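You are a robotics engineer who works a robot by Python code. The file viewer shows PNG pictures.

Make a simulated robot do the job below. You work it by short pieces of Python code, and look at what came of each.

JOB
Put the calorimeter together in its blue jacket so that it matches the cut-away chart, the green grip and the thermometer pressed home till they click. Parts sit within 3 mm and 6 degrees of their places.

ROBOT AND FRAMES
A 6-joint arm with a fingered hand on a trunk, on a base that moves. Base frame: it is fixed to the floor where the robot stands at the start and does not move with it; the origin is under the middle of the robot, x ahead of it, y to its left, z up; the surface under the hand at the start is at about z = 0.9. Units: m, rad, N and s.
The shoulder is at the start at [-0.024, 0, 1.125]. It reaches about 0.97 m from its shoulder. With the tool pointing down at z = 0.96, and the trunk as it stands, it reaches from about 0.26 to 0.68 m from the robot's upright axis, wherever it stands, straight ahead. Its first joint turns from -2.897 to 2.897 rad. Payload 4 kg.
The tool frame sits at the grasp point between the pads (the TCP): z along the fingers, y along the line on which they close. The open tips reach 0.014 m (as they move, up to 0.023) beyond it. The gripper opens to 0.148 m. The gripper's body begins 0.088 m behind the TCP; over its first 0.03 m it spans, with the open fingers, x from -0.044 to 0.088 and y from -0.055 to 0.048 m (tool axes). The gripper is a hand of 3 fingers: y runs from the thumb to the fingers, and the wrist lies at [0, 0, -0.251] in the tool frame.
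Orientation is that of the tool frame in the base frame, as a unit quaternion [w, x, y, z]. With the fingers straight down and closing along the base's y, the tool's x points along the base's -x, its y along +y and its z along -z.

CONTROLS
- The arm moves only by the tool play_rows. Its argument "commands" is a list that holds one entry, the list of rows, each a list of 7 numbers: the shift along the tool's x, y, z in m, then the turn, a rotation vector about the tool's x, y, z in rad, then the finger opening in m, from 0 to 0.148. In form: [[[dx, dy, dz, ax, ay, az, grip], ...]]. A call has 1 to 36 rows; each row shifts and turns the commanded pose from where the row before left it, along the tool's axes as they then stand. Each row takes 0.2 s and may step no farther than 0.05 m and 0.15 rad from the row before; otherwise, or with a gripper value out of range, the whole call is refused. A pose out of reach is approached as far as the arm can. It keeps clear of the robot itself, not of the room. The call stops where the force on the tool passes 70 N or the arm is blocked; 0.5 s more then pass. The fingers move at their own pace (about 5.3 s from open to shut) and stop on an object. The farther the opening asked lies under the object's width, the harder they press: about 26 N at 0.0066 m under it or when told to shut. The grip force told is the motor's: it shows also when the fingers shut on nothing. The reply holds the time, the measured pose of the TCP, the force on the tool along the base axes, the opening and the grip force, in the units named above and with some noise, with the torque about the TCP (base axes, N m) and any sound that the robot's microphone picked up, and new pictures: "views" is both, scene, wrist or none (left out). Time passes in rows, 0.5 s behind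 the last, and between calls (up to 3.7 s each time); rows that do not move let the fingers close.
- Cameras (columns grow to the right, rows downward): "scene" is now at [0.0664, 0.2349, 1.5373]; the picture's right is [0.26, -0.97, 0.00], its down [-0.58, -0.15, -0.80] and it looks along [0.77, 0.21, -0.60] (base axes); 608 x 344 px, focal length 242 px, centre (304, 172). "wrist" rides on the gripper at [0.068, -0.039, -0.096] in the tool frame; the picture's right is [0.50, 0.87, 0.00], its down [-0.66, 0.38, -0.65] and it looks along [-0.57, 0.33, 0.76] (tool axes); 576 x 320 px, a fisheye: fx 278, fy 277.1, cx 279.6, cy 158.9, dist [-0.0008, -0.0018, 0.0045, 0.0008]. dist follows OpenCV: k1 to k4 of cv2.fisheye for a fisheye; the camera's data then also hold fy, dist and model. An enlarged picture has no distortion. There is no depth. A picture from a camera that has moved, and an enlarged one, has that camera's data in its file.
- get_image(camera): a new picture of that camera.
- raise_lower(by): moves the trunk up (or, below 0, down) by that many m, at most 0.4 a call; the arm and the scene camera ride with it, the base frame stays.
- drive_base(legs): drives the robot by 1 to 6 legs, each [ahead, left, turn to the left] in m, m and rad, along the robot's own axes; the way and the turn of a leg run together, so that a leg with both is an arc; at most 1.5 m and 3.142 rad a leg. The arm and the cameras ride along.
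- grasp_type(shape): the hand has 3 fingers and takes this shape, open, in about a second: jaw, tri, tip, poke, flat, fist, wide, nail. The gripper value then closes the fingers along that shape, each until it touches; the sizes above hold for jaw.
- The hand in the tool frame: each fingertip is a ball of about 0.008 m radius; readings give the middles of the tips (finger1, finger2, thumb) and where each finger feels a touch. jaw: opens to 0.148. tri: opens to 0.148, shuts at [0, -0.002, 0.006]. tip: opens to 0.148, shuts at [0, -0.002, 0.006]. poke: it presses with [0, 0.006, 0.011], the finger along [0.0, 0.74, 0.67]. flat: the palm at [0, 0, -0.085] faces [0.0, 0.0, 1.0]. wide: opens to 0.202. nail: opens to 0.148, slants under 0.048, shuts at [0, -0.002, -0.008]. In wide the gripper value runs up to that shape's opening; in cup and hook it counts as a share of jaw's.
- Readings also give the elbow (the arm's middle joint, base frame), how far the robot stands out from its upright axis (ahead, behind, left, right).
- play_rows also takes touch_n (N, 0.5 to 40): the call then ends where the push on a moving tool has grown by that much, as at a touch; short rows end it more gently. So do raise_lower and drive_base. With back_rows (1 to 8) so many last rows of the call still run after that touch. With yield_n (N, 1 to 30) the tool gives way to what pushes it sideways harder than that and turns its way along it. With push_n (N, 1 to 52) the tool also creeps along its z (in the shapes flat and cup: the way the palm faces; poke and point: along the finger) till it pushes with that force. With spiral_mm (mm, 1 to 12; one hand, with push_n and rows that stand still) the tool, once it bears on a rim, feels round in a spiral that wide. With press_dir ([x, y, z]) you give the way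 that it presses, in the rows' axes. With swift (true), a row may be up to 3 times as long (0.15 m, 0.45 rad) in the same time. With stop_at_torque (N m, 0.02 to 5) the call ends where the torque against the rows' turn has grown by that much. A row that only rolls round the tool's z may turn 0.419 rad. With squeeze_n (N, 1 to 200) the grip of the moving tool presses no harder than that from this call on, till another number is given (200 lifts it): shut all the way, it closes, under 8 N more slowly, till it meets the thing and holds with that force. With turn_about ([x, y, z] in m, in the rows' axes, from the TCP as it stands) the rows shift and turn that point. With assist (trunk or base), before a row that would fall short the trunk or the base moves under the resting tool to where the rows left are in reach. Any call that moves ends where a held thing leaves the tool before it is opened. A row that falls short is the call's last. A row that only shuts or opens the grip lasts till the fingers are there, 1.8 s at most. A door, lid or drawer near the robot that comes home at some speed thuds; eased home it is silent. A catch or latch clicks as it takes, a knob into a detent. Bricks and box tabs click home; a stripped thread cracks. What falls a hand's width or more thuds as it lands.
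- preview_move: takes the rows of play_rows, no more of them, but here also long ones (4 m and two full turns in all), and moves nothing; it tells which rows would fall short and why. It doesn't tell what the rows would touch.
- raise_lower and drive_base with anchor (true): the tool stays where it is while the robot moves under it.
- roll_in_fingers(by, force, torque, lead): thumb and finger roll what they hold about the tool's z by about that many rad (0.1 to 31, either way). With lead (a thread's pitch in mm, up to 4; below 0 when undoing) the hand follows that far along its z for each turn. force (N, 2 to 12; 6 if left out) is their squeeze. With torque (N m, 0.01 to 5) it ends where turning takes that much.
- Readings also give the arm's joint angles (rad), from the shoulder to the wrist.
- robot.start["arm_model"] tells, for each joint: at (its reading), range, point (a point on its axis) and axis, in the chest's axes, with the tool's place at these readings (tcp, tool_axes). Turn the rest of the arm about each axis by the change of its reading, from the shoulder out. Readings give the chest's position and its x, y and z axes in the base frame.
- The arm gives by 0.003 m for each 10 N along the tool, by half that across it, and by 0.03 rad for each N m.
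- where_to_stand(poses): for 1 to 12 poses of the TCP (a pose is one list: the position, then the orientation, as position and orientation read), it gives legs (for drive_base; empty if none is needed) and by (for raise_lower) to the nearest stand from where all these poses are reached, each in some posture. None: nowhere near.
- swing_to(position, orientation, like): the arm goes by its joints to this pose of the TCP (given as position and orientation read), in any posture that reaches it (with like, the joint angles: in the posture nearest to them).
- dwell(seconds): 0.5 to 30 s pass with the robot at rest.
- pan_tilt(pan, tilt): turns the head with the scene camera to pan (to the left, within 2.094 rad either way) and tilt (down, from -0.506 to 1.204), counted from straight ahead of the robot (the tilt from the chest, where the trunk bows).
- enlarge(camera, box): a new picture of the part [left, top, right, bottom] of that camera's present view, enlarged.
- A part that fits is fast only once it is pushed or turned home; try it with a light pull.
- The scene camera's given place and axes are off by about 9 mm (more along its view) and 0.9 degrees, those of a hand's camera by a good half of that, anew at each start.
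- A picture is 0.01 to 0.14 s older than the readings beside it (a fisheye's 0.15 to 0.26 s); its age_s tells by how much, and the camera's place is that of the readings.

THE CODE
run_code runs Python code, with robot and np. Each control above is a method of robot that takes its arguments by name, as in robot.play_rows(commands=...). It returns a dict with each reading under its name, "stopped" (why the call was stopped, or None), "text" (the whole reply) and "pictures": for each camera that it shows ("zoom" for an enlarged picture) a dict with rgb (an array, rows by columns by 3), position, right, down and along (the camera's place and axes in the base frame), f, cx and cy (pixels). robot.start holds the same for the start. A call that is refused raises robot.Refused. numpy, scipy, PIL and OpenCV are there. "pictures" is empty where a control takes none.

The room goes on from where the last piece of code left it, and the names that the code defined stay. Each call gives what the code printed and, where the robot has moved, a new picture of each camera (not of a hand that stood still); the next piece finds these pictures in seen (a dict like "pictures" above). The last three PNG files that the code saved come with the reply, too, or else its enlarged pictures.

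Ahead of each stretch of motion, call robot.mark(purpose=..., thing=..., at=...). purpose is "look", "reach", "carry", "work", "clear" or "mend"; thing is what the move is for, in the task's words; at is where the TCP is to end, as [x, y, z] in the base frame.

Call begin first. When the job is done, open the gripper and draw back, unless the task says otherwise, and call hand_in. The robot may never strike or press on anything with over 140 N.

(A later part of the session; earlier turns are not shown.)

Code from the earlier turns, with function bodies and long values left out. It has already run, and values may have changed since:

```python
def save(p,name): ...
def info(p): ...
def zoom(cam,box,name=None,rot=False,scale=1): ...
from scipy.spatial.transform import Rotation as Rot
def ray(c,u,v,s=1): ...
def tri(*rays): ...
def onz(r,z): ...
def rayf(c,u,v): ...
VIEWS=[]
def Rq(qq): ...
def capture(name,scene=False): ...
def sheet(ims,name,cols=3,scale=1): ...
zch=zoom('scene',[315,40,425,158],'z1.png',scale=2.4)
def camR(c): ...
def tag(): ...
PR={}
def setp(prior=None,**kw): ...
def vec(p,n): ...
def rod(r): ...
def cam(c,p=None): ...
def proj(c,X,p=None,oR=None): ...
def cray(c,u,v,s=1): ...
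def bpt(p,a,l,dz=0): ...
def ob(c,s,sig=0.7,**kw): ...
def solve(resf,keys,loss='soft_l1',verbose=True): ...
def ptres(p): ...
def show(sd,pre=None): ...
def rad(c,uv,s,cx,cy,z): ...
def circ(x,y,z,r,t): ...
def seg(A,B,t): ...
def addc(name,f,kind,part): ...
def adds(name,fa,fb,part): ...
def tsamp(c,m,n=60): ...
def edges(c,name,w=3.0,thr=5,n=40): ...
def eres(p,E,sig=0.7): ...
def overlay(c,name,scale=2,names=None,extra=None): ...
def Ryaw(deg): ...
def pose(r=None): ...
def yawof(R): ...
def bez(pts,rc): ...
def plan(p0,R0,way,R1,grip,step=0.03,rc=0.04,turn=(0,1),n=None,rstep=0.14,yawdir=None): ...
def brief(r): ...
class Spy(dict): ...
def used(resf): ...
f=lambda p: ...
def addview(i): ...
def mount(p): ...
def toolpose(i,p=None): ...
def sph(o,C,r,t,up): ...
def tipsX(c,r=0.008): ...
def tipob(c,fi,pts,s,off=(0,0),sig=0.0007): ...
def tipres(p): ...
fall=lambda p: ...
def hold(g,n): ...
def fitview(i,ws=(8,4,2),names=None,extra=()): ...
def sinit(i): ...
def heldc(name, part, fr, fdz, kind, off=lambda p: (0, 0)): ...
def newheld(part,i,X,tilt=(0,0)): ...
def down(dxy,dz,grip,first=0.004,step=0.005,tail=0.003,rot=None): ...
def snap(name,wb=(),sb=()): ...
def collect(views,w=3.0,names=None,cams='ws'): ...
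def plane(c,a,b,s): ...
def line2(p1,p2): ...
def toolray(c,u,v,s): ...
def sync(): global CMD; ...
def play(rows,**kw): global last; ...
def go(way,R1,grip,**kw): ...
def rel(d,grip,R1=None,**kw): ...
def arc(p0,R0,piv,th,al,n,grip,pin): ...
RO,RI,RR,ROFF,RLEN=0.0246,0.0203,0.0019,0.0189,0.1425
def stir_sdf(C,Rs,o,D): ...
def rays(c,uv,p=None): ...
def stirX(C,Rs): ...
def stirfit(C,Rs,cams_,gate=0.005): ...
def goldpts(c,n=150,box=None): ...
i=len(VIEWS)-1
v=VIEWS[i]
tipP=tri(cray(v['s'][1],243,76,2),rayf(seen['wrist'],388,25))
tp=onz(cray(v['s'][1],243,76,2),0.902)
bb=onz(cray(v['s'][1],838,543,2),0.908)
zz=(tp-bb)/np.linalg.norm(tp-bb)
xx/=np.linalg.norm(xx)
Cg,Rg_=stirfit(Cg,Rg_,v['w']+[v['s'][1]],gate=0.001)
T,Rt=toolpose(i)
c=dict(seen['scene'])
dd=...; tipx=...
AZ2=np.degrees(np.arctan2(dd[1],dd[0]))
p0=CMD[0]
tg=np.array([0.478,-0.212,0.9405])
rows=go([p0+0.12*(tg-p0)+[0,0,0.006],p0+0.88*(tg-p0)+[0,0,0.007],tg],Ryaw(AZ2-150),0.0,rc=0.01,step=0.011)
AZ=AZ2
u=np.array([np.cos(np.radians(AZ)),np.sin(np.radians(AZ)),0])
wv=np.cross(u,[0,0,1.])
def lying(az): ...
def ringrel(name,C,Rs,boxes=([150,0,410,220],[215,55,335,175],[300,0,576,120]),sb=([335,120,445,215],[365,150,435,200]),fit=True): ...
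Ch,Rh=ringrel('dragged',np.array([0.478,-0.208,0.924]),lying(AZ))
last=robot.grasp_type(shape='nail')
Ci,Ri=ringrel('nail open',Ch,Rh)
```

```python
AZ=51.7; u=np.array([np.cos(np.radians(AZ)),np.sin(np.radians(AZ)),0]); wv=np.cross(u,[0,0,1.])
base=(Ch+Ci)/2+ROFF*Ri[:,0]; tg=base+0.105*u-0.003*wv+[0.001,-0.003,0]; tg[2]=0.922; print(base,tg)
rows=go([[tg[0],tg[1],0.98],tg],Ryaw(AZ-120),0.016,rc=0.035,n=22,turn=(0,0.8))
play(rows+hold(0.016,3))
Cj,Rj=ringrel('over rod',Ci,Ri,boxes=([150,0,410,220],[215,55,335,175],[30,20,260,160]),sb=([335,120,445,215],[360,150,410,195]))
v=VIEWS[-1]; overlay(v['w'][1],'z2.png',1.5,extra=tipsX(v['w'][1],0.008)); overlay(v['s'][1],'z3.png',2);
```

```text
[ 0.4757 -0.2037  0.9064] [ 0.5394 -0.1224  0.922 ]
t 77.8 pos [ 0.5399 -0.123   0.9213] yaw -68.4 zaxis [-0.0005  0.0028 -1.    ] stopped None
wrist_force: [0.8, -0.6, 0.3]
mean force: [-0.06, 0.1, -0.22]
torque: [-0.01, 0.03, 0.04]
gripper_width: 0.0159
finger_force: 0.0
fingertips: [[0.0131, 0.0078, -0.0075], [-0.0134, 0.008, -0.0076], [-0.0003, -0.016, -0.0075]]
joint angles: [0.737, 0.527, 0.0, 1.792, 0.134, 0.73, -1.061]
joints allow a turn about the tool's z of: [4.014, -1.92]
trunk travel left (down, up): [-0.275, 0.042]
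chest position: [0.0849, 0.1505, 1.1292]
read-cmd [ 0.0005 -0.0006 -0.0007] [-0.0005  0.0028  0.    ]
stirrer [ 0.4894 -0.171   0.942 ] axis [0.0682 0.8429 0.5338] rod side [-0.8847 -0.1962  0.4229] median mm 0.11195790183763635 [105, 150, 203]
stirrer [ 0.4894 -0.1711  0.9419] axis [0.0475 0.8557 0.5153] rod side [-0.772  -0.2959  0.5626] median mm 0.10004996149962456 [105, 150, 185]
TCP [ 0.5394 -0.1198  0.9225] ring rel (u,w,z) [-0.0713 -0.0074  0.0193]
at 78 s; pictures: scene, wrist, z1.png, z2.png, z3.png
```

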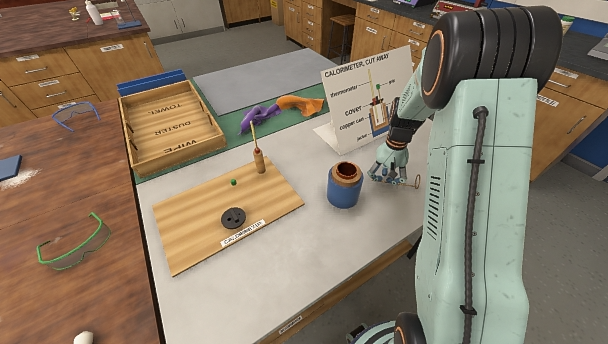

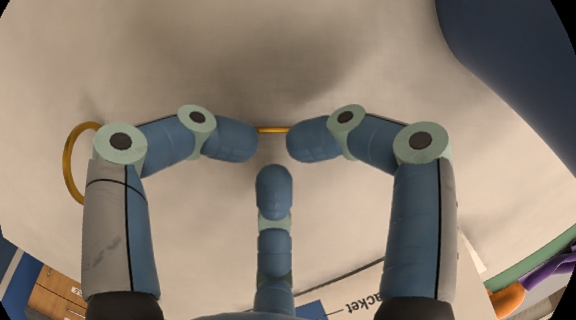

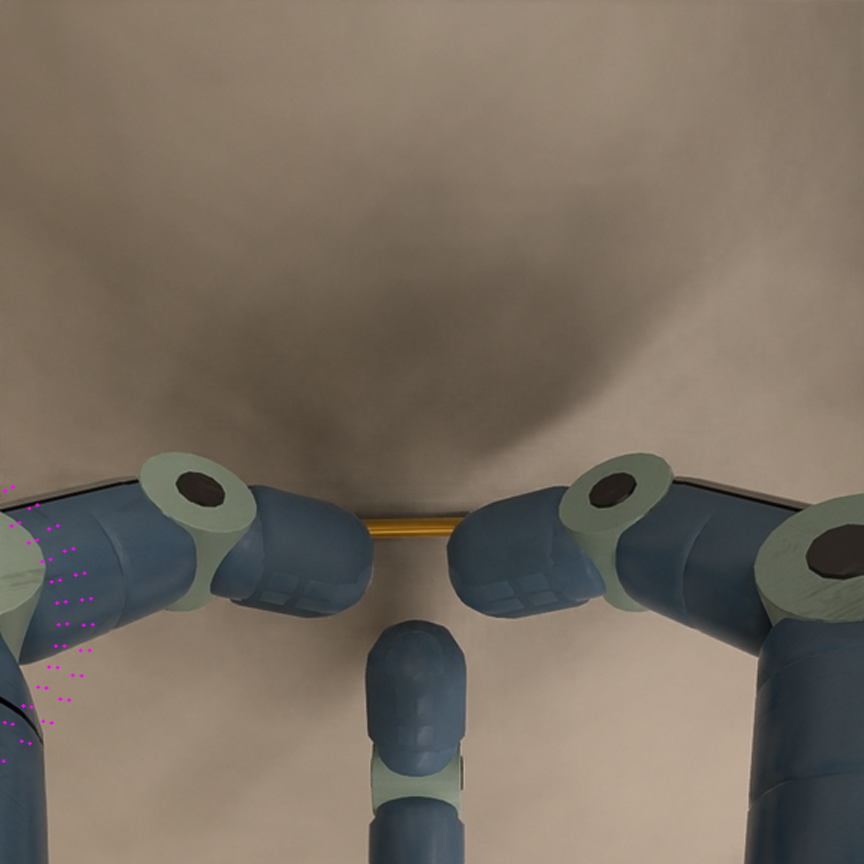

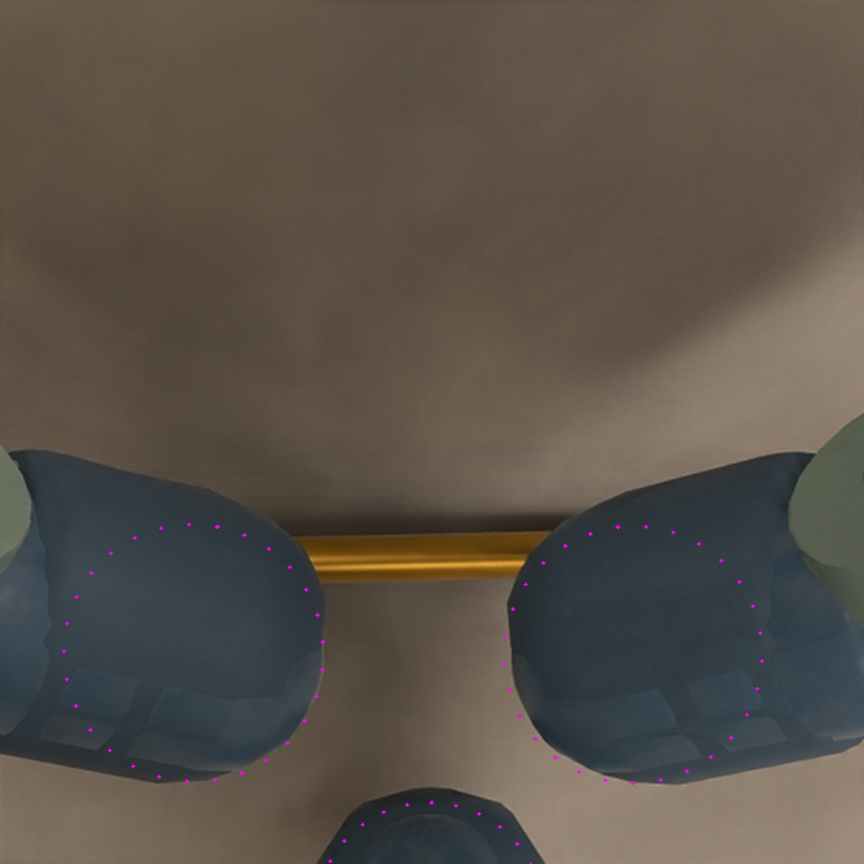

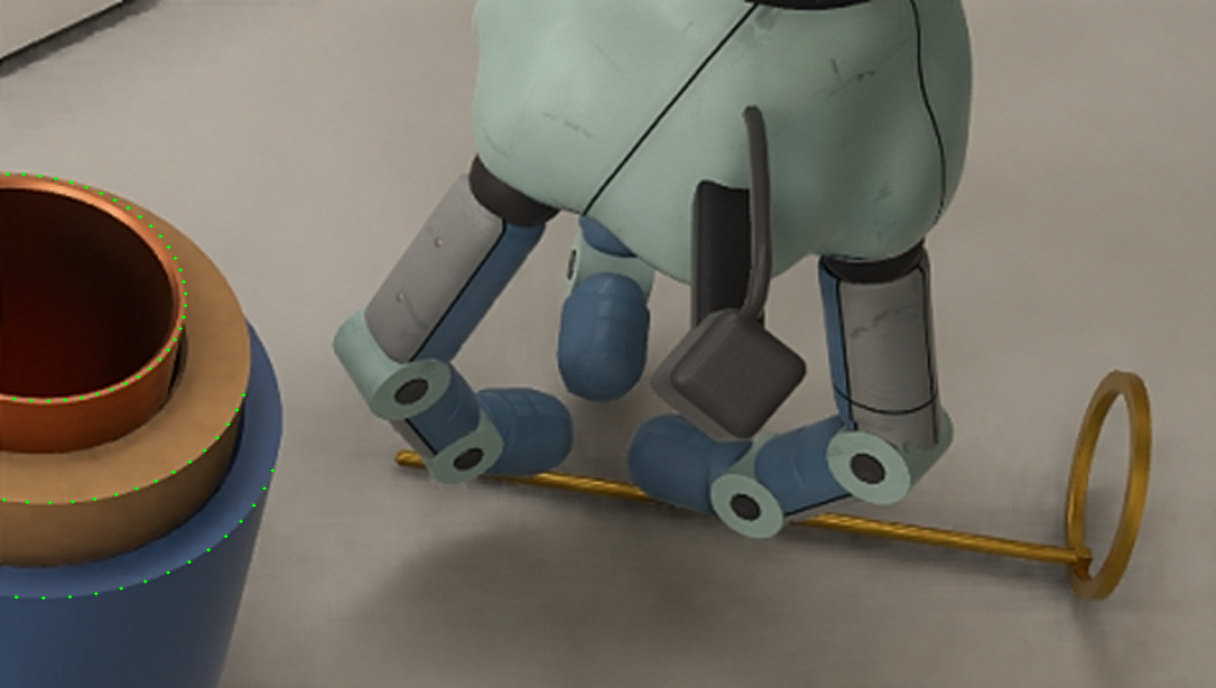

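```python
T,Rt=toolpose(len(VIEWS)-1)
X=onz(cray(v['w'][1],415,558,1.5),0.9032); off=(X-T)@wv; print(X,off)
dw=float(np.clip(off-0.0035,-0.003,0.003))
play(rel(dw*wv+[0,0,-0.015],0.016,step=0.005),touch_n=3)
play(hold(0.016,8),push_n=3)
Cj,Rj=ringrel('nails down',Ci,Ri,boxes=([150,0,410,220],[215,85,335,205],[30,20,260,200]),sb=([335,120,445,215],[360,155,410,200]),fit=False)
v=VIEWS[-1]; overlay(v['w'][1],'z2.png',1.5); overlay(v['s'][1],'z3.png',2);
```

```text
[ 0.5416 -0.1229  0.9032] 0.003665337553365211
t 79.4 pos [ 0.5393 -0.1229  0.9062] yaw -68.4 zaxis [-0.0005  0.0028 -1.    ] stopped None
wrist_force: [-1.0, 0.6, -0.4]
torque: [0.0, -0.01, 0.02]
gripper_width: 0.0159
finger_force: 0.1
fingertips: [[0.0131, 0.0078, -0.0075], [-0.0134, 0.008, -0.0076], [-0.0003, -0.016, -0.0075]]
joint angles: [0.733, 0.555, 0.0, 1.796, 0.138, 0.698, -1.065]
joints allow a turn about the tool's z of: [4.014, -1.92]
trunk travel left (down, up): [-0.275, 0.042]
chest position: [0.0849, 0.1505, 1.1292]
read-cmd [-0.0002 -0.0004 -0.0008] [-0.0005  0.0028  0.    ]
t 81.3 pos [ 0.5398 -0.1222  0.8985] yaw -68.4 zaxis [-0.0005  0.0028 -1.    ] stopped None
wrist_force: [0.0, -0.3, 2.0]
mean force: [-0.02, 0.03, 0.22]
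torque: [0.02, 0.0, 0.01]
gripper_width: 0.016
finger_force: 0.1
fingertips: [[0.0131, 0.0078, -0.0075], [-0.0134, 0.008, -0.0076], [-0.0003, -0.016, -0.0075]]
touch: [[0.0123, 0.0068, 0.0002], -, [0.0004, -0.0149, 0.0002]]
joint angles: [0.731, 0.569, 0.0, 1.796, 0.141, 0.684, -1.068]
joints allow a turn about the tool's z of: [4.014, -1.92]
trunk travel left (down, up): [-0.275, 0.042]
chest position: [0.0848, 0.1506, 1.1293]
cmd [ 0.5398 -0.1227  0.8988] [ 0.0013 -0.0007 -1.    ] -68.26 fit 0.0004
read-cmd [ 0.      0.0005 -0.0003] [-0.0018  0.0035  0.    ]
TCP [ 0.5393 -0.1185  0.8994] ring rel (u,w,z) [-0.1059  0.0066  0.0253]
at 81 s; pictures: scene, wrist, z1.png, z2.png, z3.png
```

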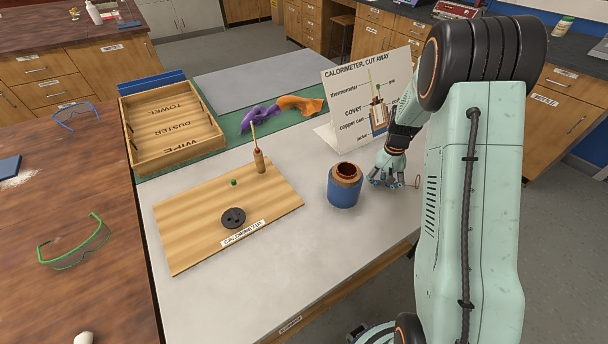

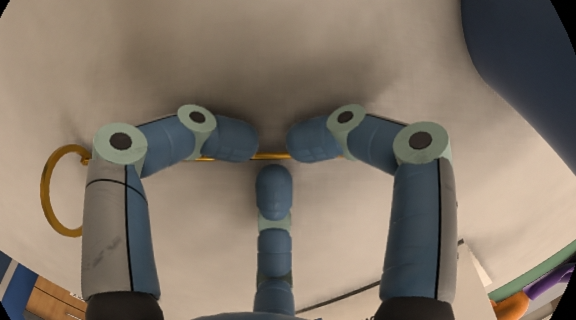

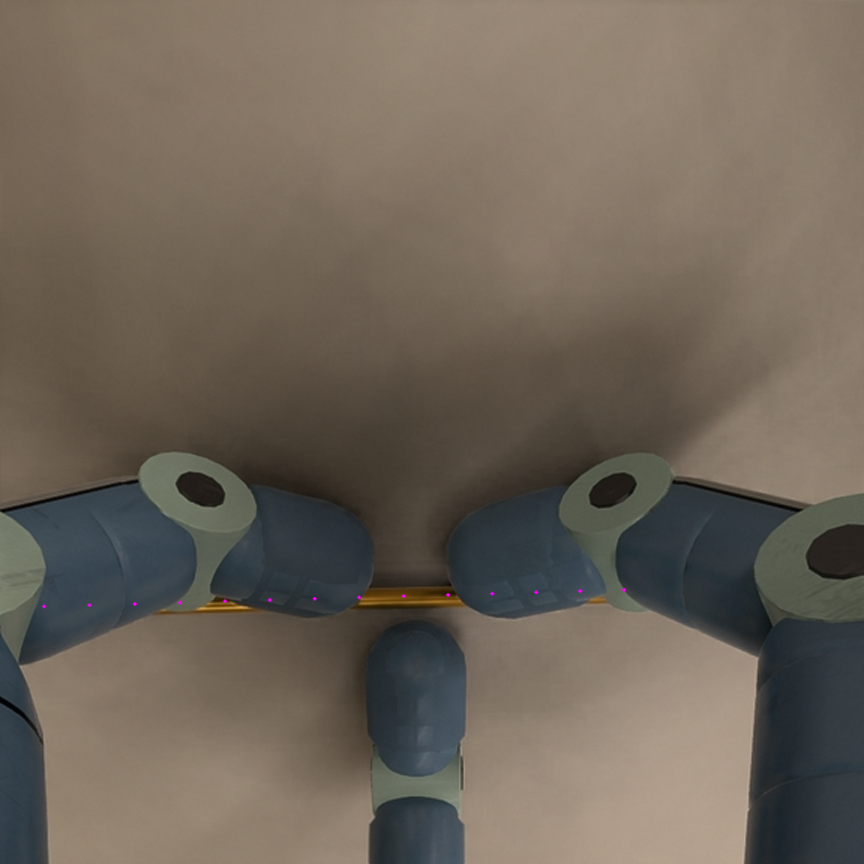

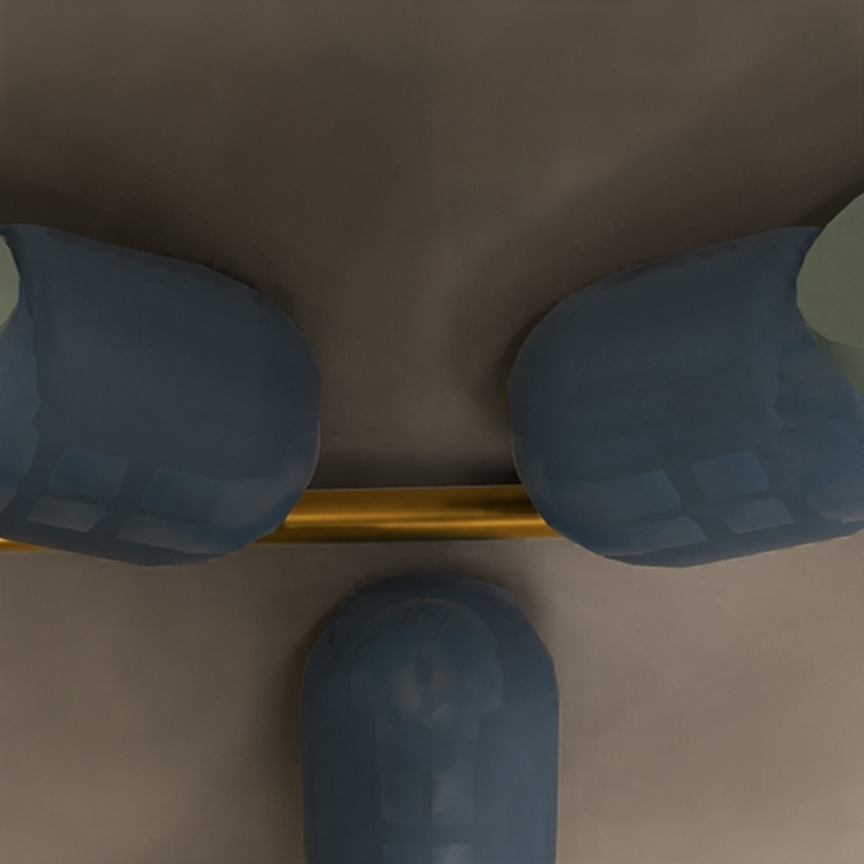

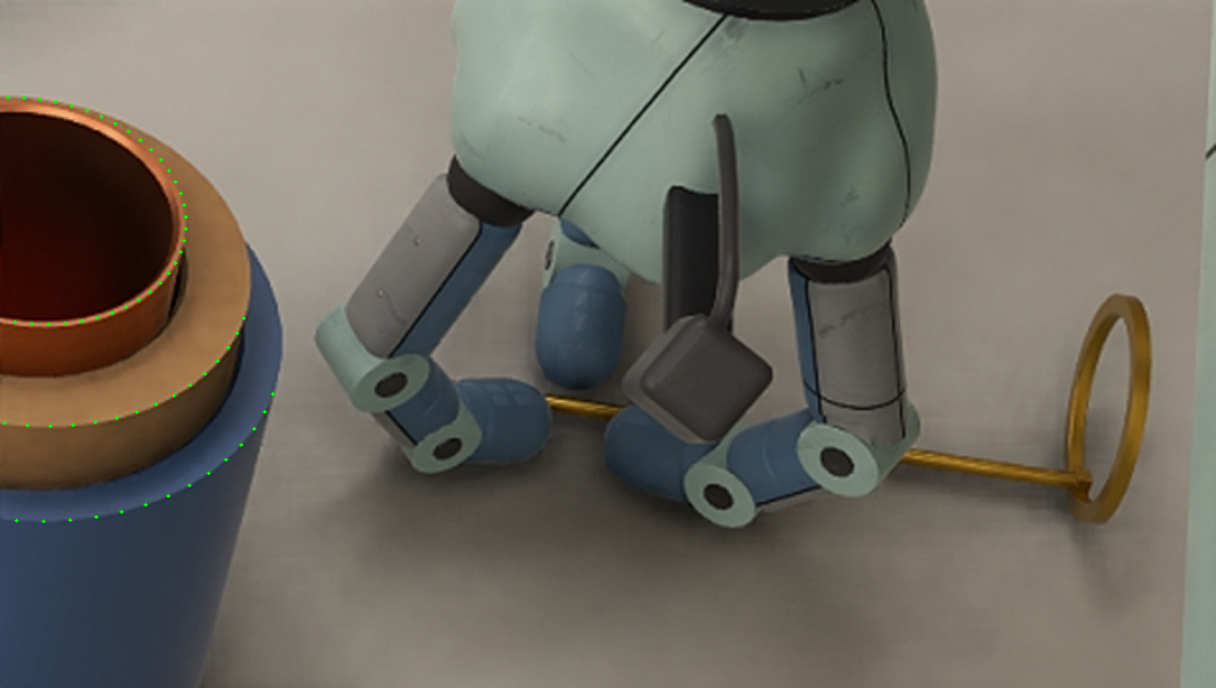

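```python
play(hold(0.016,2)+hold(0.0,6),push_n=3,squeeze_n=5)
Cj,Rj=ringrel('nails shut',Ci,Ri,boxes=([150,0,410,220],[215,85,335,205],[30,20,260,200]),sb=([335,120,445,215],[360,155,410,200]),fit=False)
v=VIEWS[-1]; overlay(v['w'][1],'z2.png',1.5); overlay(v['s'][1],'z3.png',2);
```

```text
t 83.9 pos [ 0.5398 -0.1222  0.899 ] yaw -68.4 zaxis [ 0.  0. -1.] stopped None
wrist_force: [0.3, -0.5, 2.8]
mean force: [0.14, 0.07, 3.44]
torque: [0.02, -0.01, -0.01]
gripper_width: 0.0008
finger_force: 4.8
fingertips: [[0.0067, 0.0032, -0.0083], [-0.0082, 0.005, -0.008], [0.0007, -0.0079, -0.0082]]
touch: [[0.0035, 0.0008, -0.0027], [-0.0034, 0.0019, -0.0041], [-0.001, -0.004, -0.0037]]
joint angles: [0.731, 0.567, 0.0, 1.796, 0.14, 0.684, -1.066]
joints allow a turn about the tool's z of: [4.014, -1.92]
trunk travel left (down, up): [-0.275, 0.042]
chest position: [0.0848, 0.1506, 1.1292]
cmd [ 0.5398 -0.1228  0.8994] [ 0.0017 -0.0007 -1.    ] -68.26 fit 0.0003
read-cmd [ 0.      0.0006 -0.0004] [-0.0017  0.0007 -0.    ]
TCP [ 0.5393 -0.1185  0.8999] ring rel (u,w,z) [-0.1059  0.0066  0.0247]
at 84 s; pictures: scene, wrist, z1.png, z2.png, z3.png
```

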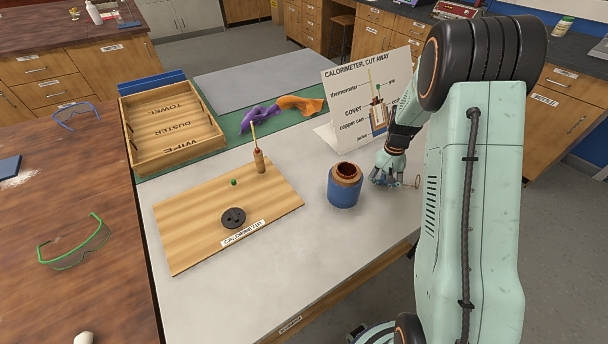

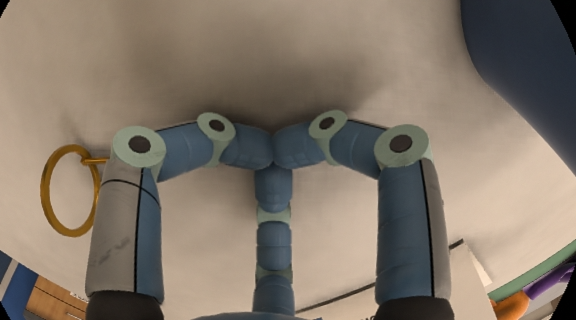

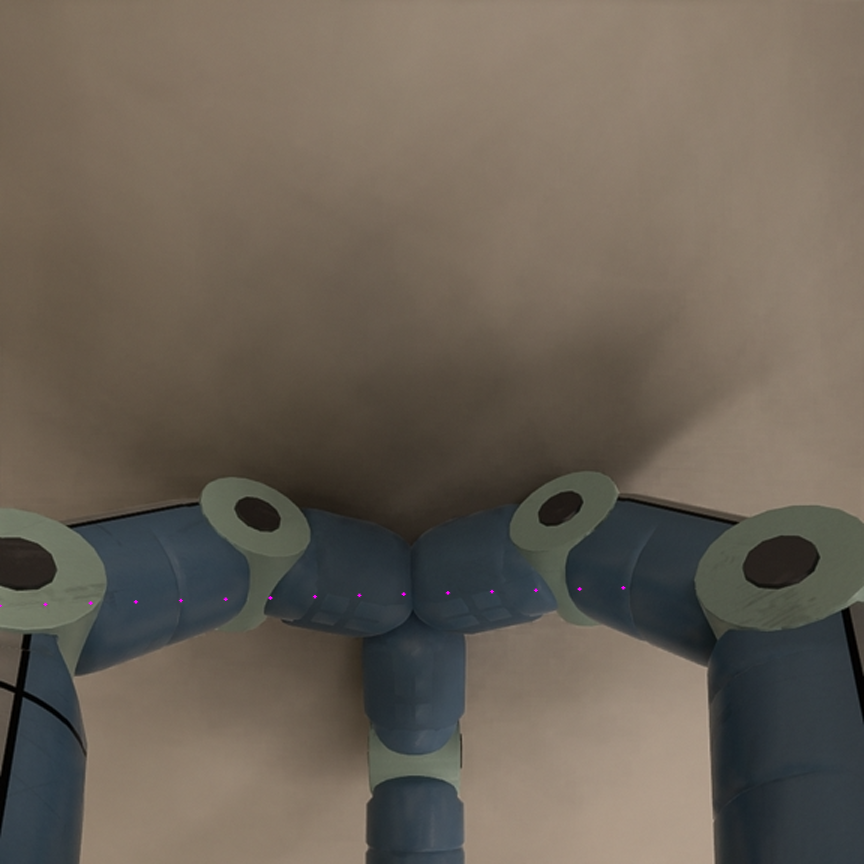

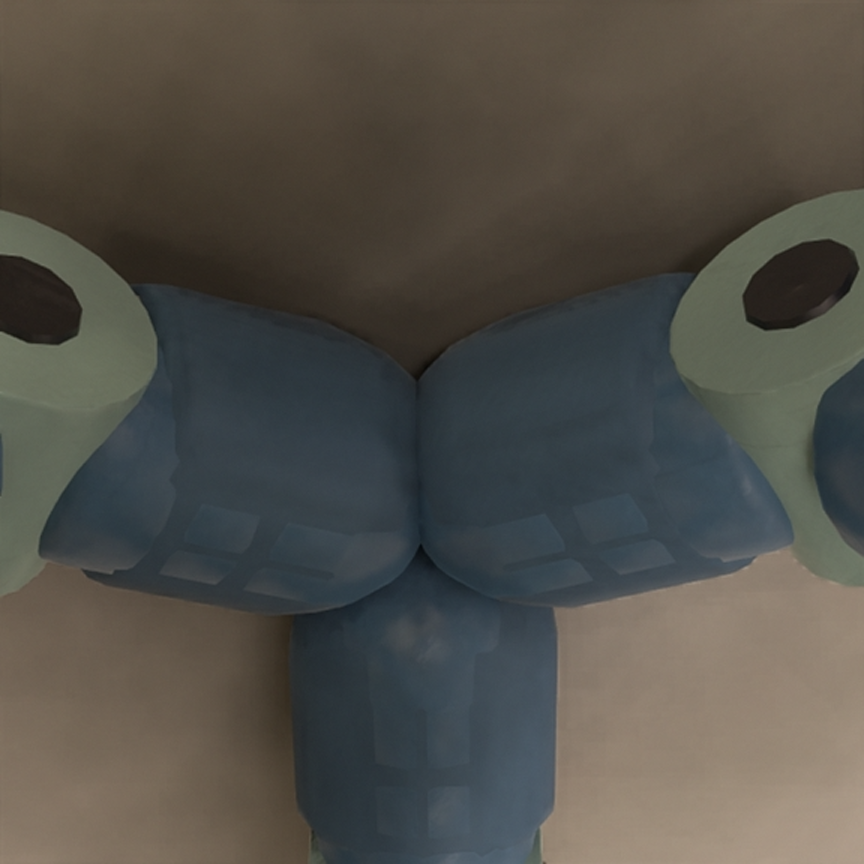

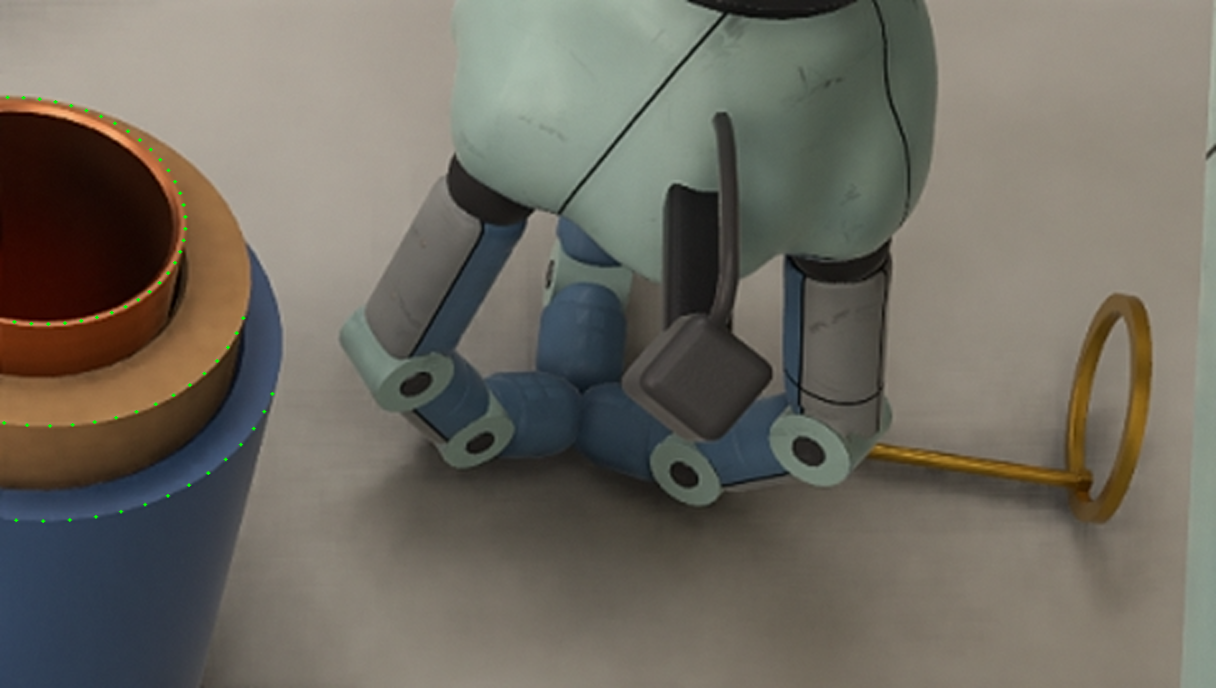

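```python
play([[0,0,-0.008,0,0,0,0.0]]*2+hold(0.0,2))
Cj,Rj=ringrel('nails lifted',Ci,Ri,boxes=([150,0,410,220],[215,85,335,205],[30,20,260,200]),sb=([335,120,445,215],[360,155,410,200]),fit=False)
v=VIEWS[-1]; overlay(v['w'][2],'z2.png',1.5,extra=stirX(Ci,Ri)); overlay(v['s'][1],'z3.png',2,extra=stirX(Ch,Rh));
```

```text
t 84.8 pos [ 0.5387 -0.1237  0.9148] yaw -68.4 zaxis [-0.0005  0.0028 -1.    ] stopped None
wrist_force: [-0.7, -0.7, 0.4]
mean force: [-0.12, -0.11, -0.2]
torque: [0.01, -0.02, -0.02]
gripper_width: 0.0005
finger_force: 4.4
fingertips: [[0.0067, 0.0032, -0.0083], [-0.0084, 0.0044, -0.0088], [0.0007, -0.0079, -0.0082]]
touch: [[0.0035, 0.0014, -0.0029], [-0.0049, 0.0014, -0.003], [-0.0012, -0.0039, -0.0035]]
joint angles: [0.737, 0.539, 0.0, 1.792, 0.136, 0.716, -1.066]
joints allow a turn about the tool's z of: [4.014, -1.92]
trunk travel left (down, up): [-0.275, 0.042]
chest position: [0.0849, 0.1505, 1.1292]
read-cmd [-0.001  -0.001  -0.0006] [-0.0022  0.0035  0.    ]
TCP [ 0.5379 -0.1199  0.9163] ring rel (u,w,z) [-0.1039  0.0068  0.0084]
at 85 s; pictures: scene, wrist, z1.png, z2.png, z3.png
```

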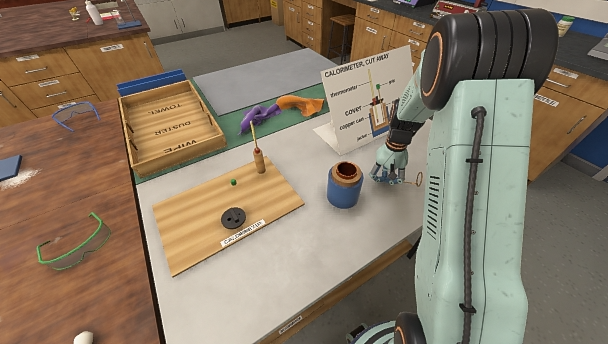

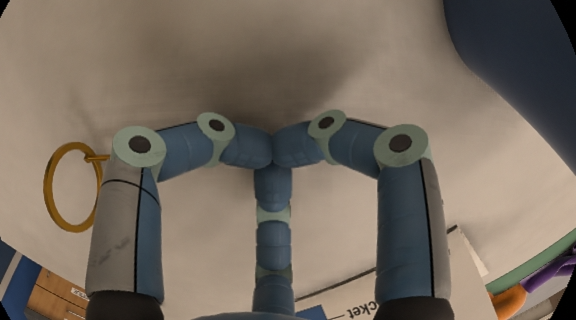

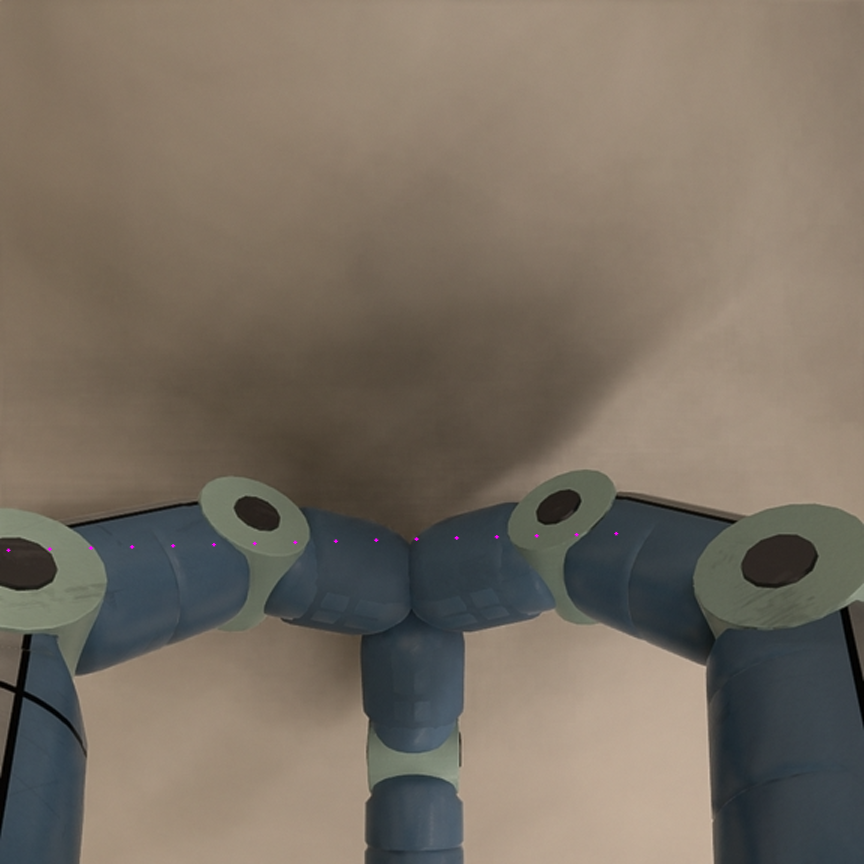

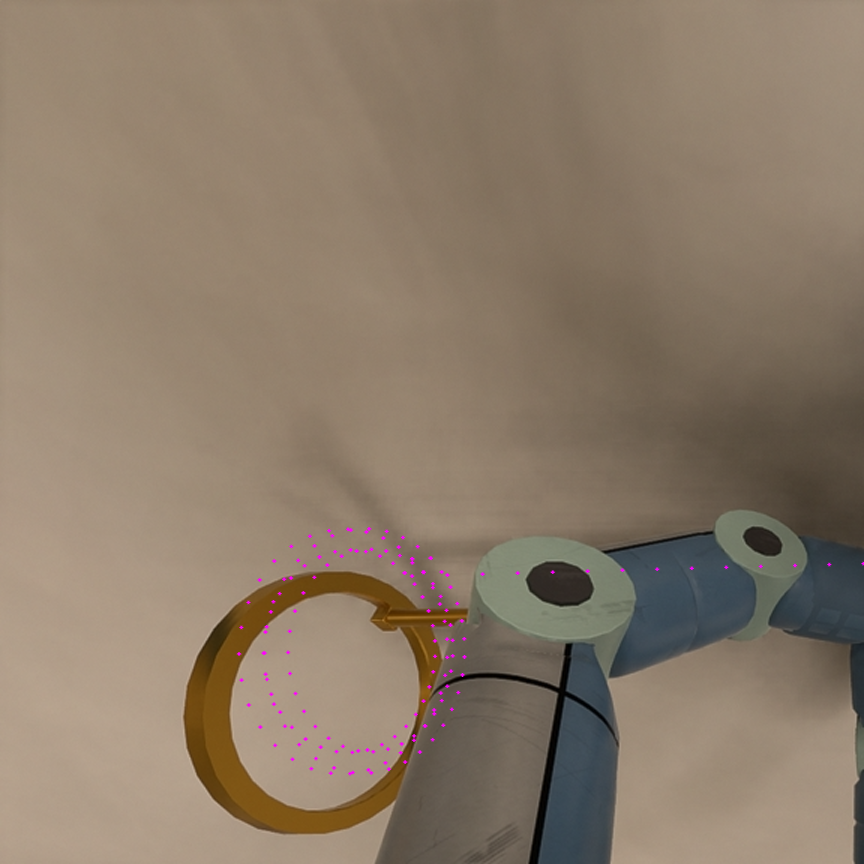

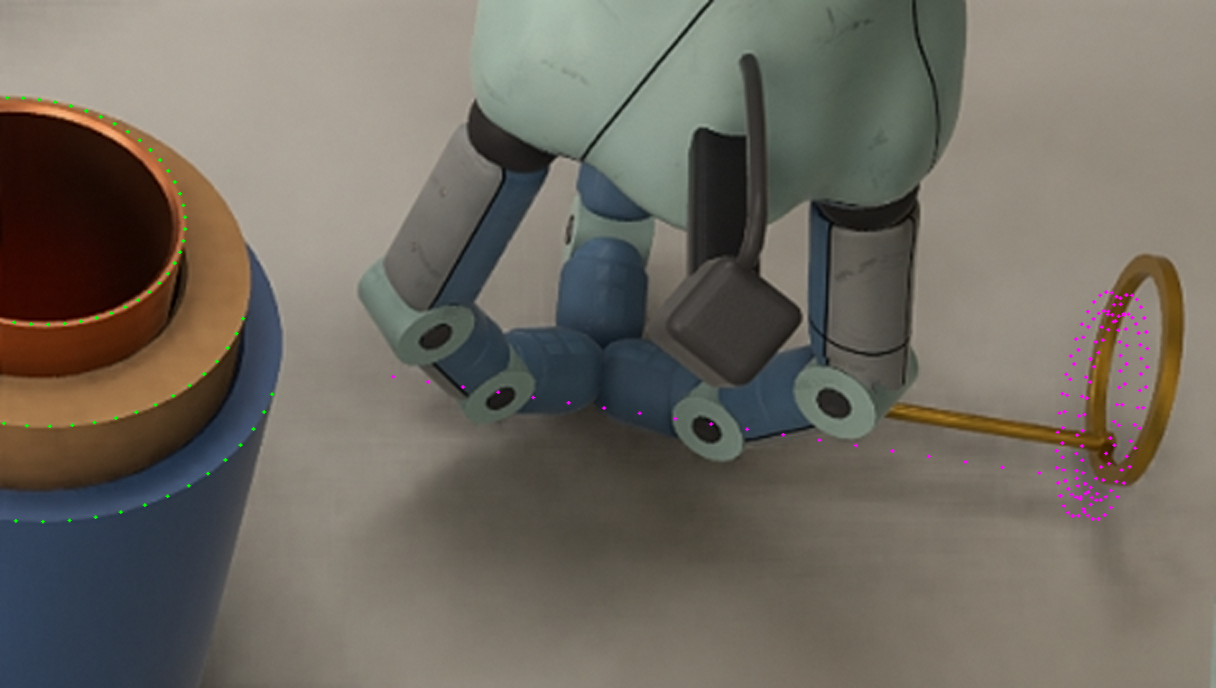

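```python
i=len(VIEWS)-1
Ck,Rk=stirfit(Ch+[-0.002,-0.002,0.012],rod(wv*0.03)@Rh,[v['w'][2],v['s'][1]],gate=0.005)
Ck,Rk=stirfit(Ck,Rk,[v['w'][2],v['s'][1]],gate=0.001)
T,Rt=toolpose(i); Ch_t=Rt.T@(Ck-T); Rh_t=Rt.T@Rk; print(Ch_t,Rh_t)
overlay(v['w'][2],'z2.png',1.5,extra=stirX(Ck,Rk))
def upright(az): return Rot.from_euler('z',az,degrees=True).as_matrix()
def objpath(way,Robj1,Ct,Rt_,grip,**kw):
    # path of the held thing's origin; returns tool rows
    o0=CMD[0]+CMD[1]@Ct; _,Ps,Rs=plan(o0,CMD[1]@Rt_,way,Robj1,grip,**kw)
    Rs=[R@Rt_.T for R in Rs]; Ps=[p-R@Ct for p,R in zip(Ps,Rs)]
    return [[*map(float,Rs[k].T@(Ps[k+1]-Ps[k])),*map(float,Rot.from_matrix(Rs[k].T@Rs[k+1]).as_rotvec()),float(grip)] for k in range(len(Ps)-1)],np.array(Ps),Rs
o0=CMD[0]+CMD[1]@Ch_t
for az in (66,55,45):
    rows,Ps,Rs=objpath([[o0[0]+0.01,o0[1]+0.03,0.925]],upright(az),Ch_t,Rh_t,0.0,rstep=0.1)
    ex=[[*map(float,Rs[-1].T@np.array(d)),0,0,0,0] for d in ([0,0,0.13],[0.5495-o0[0]-0.01,0.026-o0[1]-0.03,0],[0,0,-0.075])]
    print(az,len(rows),Ps[-1],Rs[-1][:,2],'wrist',Ps[-1]-0.251*Rs[-1][:,2],robot.preview_move(commands=[rows+ex])['text'])
```

```text
stirrer [ 0.4805 -0.2101  0.9346] axis [0.5956 0.8031 0.0184] rod side [-0.1973  0.1685 -0.9658] median mm 0.3222857162668549 [158, 157]
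stirrer [ 0.4805 -0.21    0.9346] axis [0.5956 0.8031 0.0177] rod side [-0.1928  0.1643 -0.9674] median mm 0.2639274208210882 [213, 274]
[-0.0627 -0.0865 -0.0186] [[ 0.2203  0.82    0.5283]
 [-0.119  -0.5149  0.8489]
 [ 0.9682 -0.2499 -0.0158]]
66 19 [ 0.4993 -0.1625  1.0313] [ 0.622   0.7828 -0.0158] wrist [ 0.3432 -0.3589  1.0352] every row is in reach
fingertips at the last pose, as now bent (base frame): [[0.548, 0.043, 1.093], [0.558, 0.035, 1.085], [0.548, 0.043, 1.08]]
55 19 [ 0.5031 -0.1641  1.0313] [ 0.76    0.6497 -0.0158] wrist [ 0.3123 -0.3272  1.0352] every row is in reach
fingertips at the last pose, as now bent (base frame): [[0.551, 0.043, 1.093], [0.56, 0.033, 1.086], [0.551, 0.043, 1.08]]
45 19 [ 0.5062 -0.1662  1.0313] [ 0.8613  0.5079 -0.0158] wrist [ 0.29   -0.2937  1.0352] every row is in reach
fingertips at the last pose, as now bent (base frame): [[0.554, 0.043, 1.093], [0.561, 0.031, 1.086], [0.554, 0.042, 1.08]]
at 85 s; pictures: scene, wrist, z2.png
```

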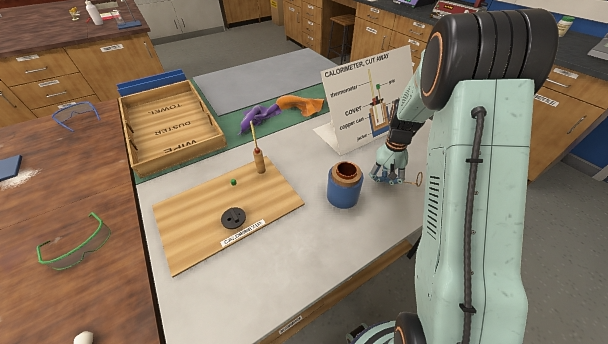

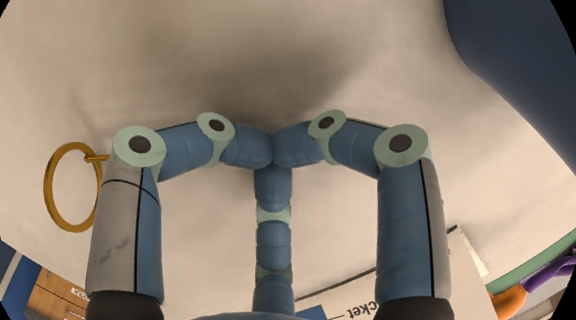

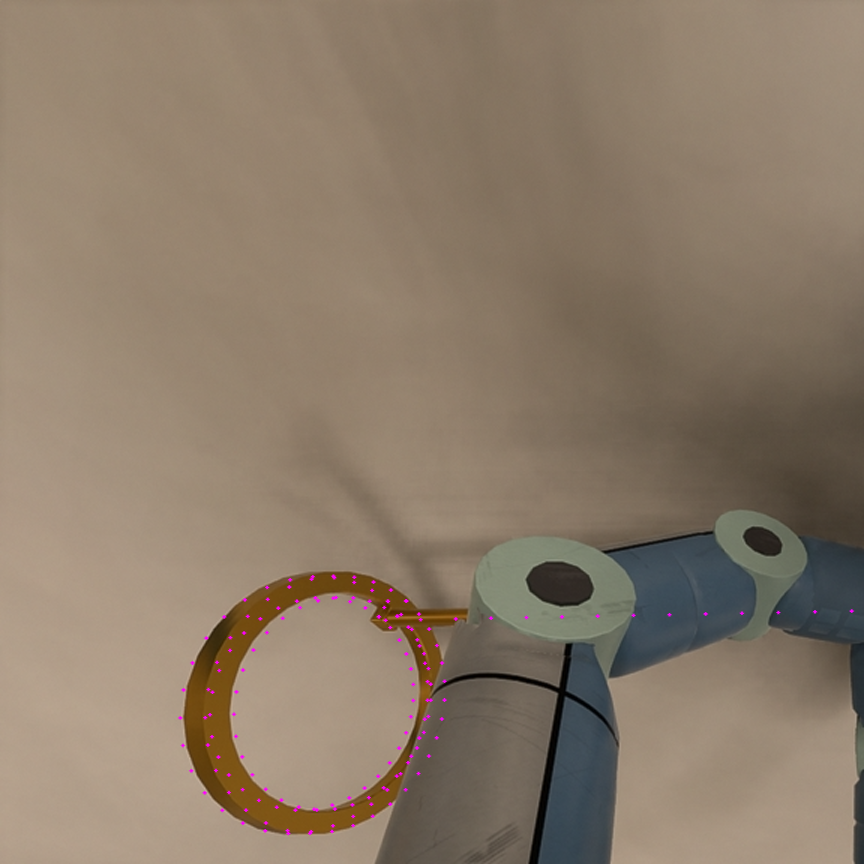

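```python
rows,Ps,Rs=objpath([[o0[0]+0.015,o0[1]+0.045,0.935]],upright(50),Ch_t,Rh_t,0.0,rstep=0.1)
robot.mark(purpose='mend',thing='ring stirrer',at=list(map(float,Ps[-1])))
play(rows+hold(0.0,3))
i=snap('uprighted',[[20,120,130,250],[0,0,576,320],[215,85,335,205]],[[335,100,445,215],[375,160,425,200]]); v=VIEWS[i]
T,Rt=toolpose(i); Cp,Rp=T+Rt@Ch_t,Rt@Rh_t
overlay(v['w'][0],'z2.png',1.5,extra=stirX(Cp,Rp)); overlay(v['s'][0],'z3.png',2.4,extra=stirX(Cp,Rp));
```

```text
t 89.3 pos [ 0.5083 -0.1499  1.0422] yaw -54.9 zaxis [ 0.8125  0.5827 -0.0152] stopped None
wrist_force: [0.2, -0.5, -0.3]
mean force: [-0.14, 0.26, -0.22]
torque: [0.0, -0.03, -0.01]
gripper_width: 0.0005
finger_force: 4.4
fingertips: [[0.0067, 0.0032, -0.0083], [-0.0088, 0.0053, -0.0083], [0.0007, -0.0079, -0.0082]]
touch: [[0.0018, 0.0032, -0.0025], [-0.0044, 0.0014, -0.0031], [-0.0028, -0.0036, -0.0027]]
joint angles: [1.299, 0.82, 0.0, 1.845, 1.433, 1.756, -2.176]
joints allow a turn about the tool's z of: [5.061, -0.698]
trunk travel left (down, up): [-0.275, 0.042]
chest position: [0.0849, 0.1505, 1.1292]
read-cmd [-0.0014  0.0002  0.0009] [-0.0012  0.0017  0.0005]
at 89 s; pictures: scene, wrist, z2.png, z3.png
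```

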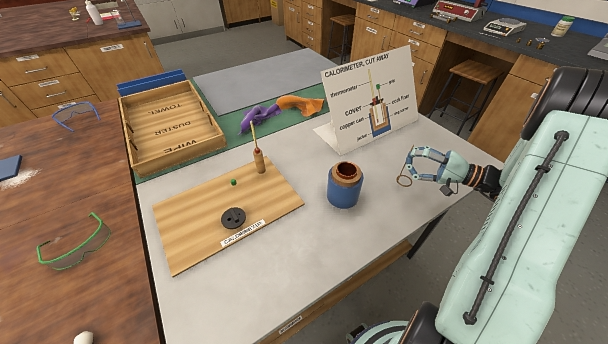

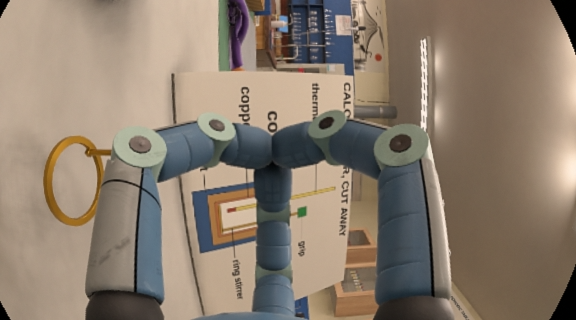

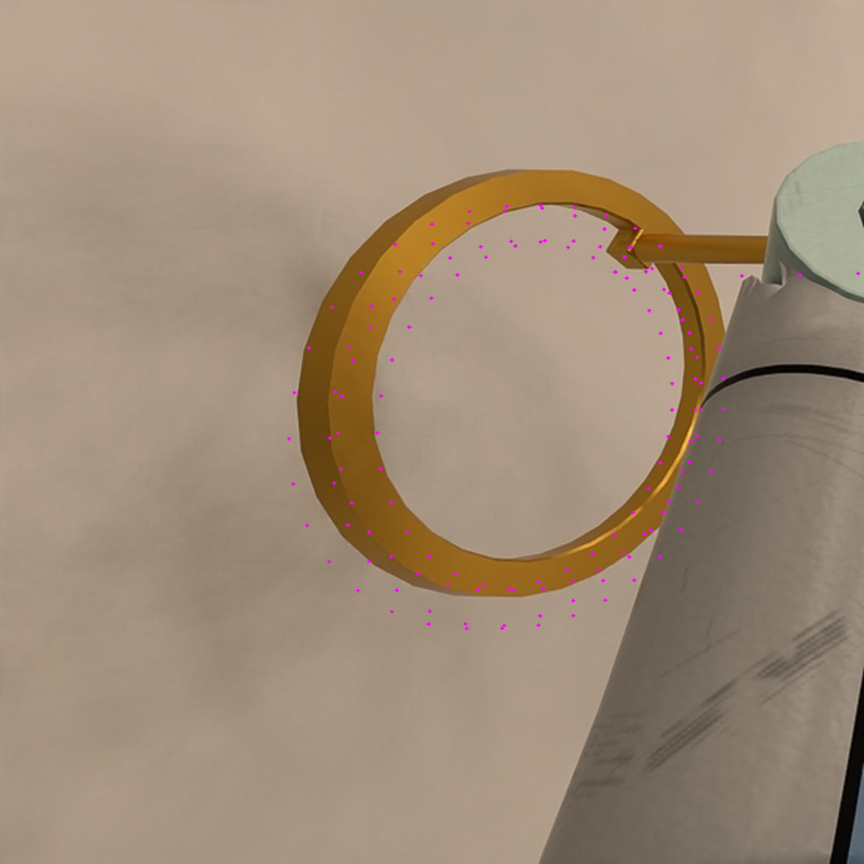

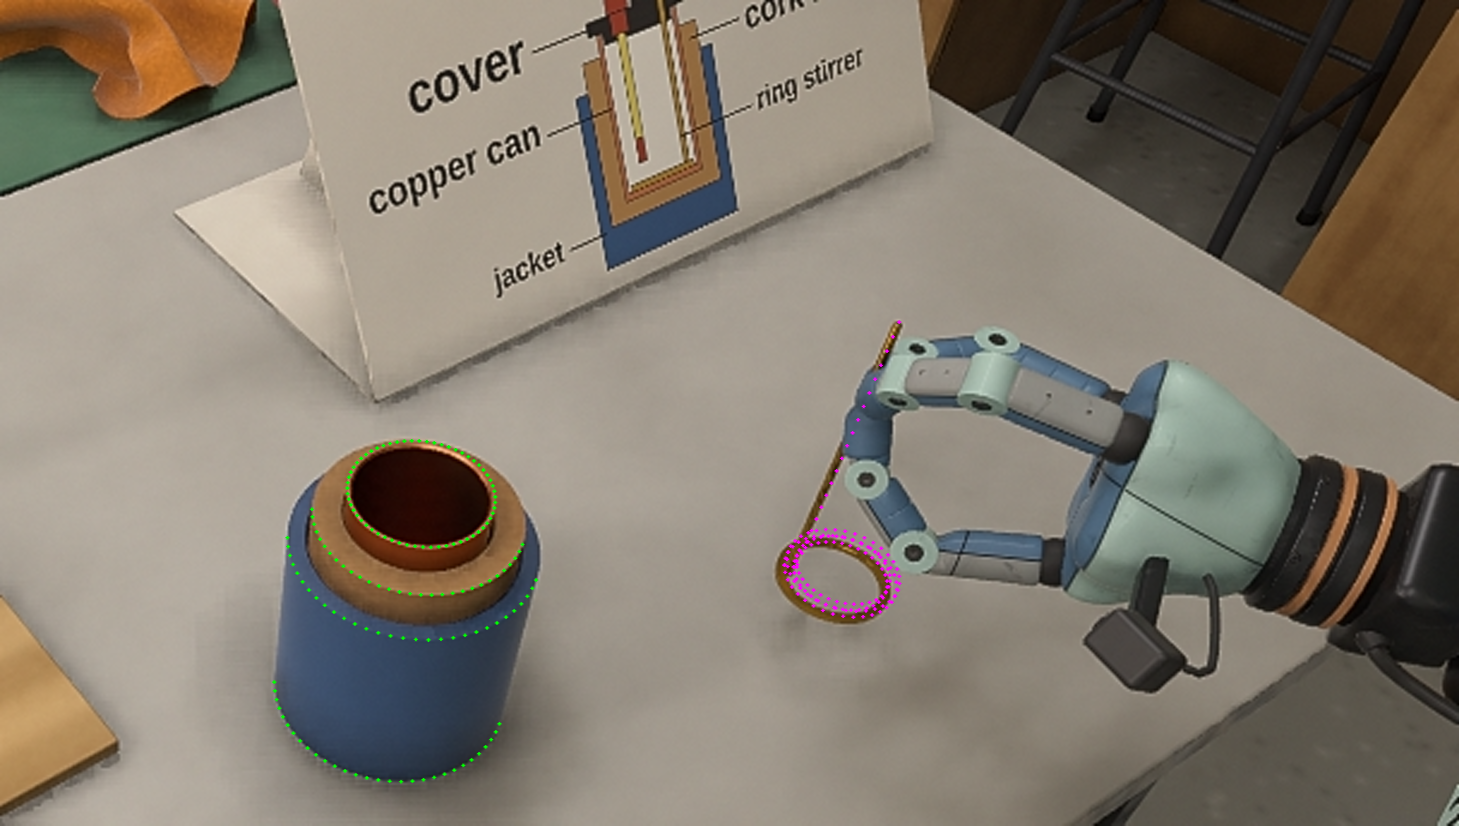

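```python
v['s'].append(zoom('scene',[385,138,435,192])); tag()
Ck,Rk=stirfit(Cp,Rp,[v['w'][0],v['s'][2]],gate=0.006)
Ck,Rk=stirfit(Ck,Rk,[v['w'][0],v['s'][2]],gate=0.001)
Ch_t=Rt.T@(Ck-T); Rh_t=Rt.T@Rk; print(Ch_t,Rh_t)
overlay(v['s'][2],'z1.png',2,extra=stirX(Ck,Rk))
o0=CMD[0]+CMD[1]@Ch_t; cx_,cy_=0.5495+0.0005,0.0278-0.0015
rows,Ps,Rs=objpath([[o0[0],o0[1],1.075],[cx_,cy_,1.075],[cx_,cy_,1.038]],upright(50),Ch_t,Rh_t,0.0,step=0.018,rc=[0.11,0.02])
print(len(rows),robot.preview_move(commands=[rows+[[*map(float,Rs[-1].T@np.array([0,0,-0.06])),0,0,0,0]]])['text'])
```

```text
stirrer [ 0.4959 -0.1648  0.9374] axis [-0.0189  0.001   0.9998] rod side [0.6788 0.7342 0.0121] median mm 0.3337779789181674 [174, 161]
stirrer [ 0.496  -0.1647  0.9373] axis [-0.0187 -0.001   0.9998] rod side [0.6825 0.7308 0.0135] median mm 0.25109932746083846 [160, 279]
[-0.0589 -0.087  -0.0167] [[ 0.1829  0.8266  0.5323]
 [-0.0781 -0.5275  0.846 ]
 [ 0.98   -0.1963 -0.0319]]
22 every row is in reach
fingertips at the last pose, as now bent (base frame): [[0.555, 0.04, 1.089], [0.564, 0.029, 1.082], [0.555, 0.04, 1.076]]
at 89 s; pictures: scene, wrist, z1.png
```

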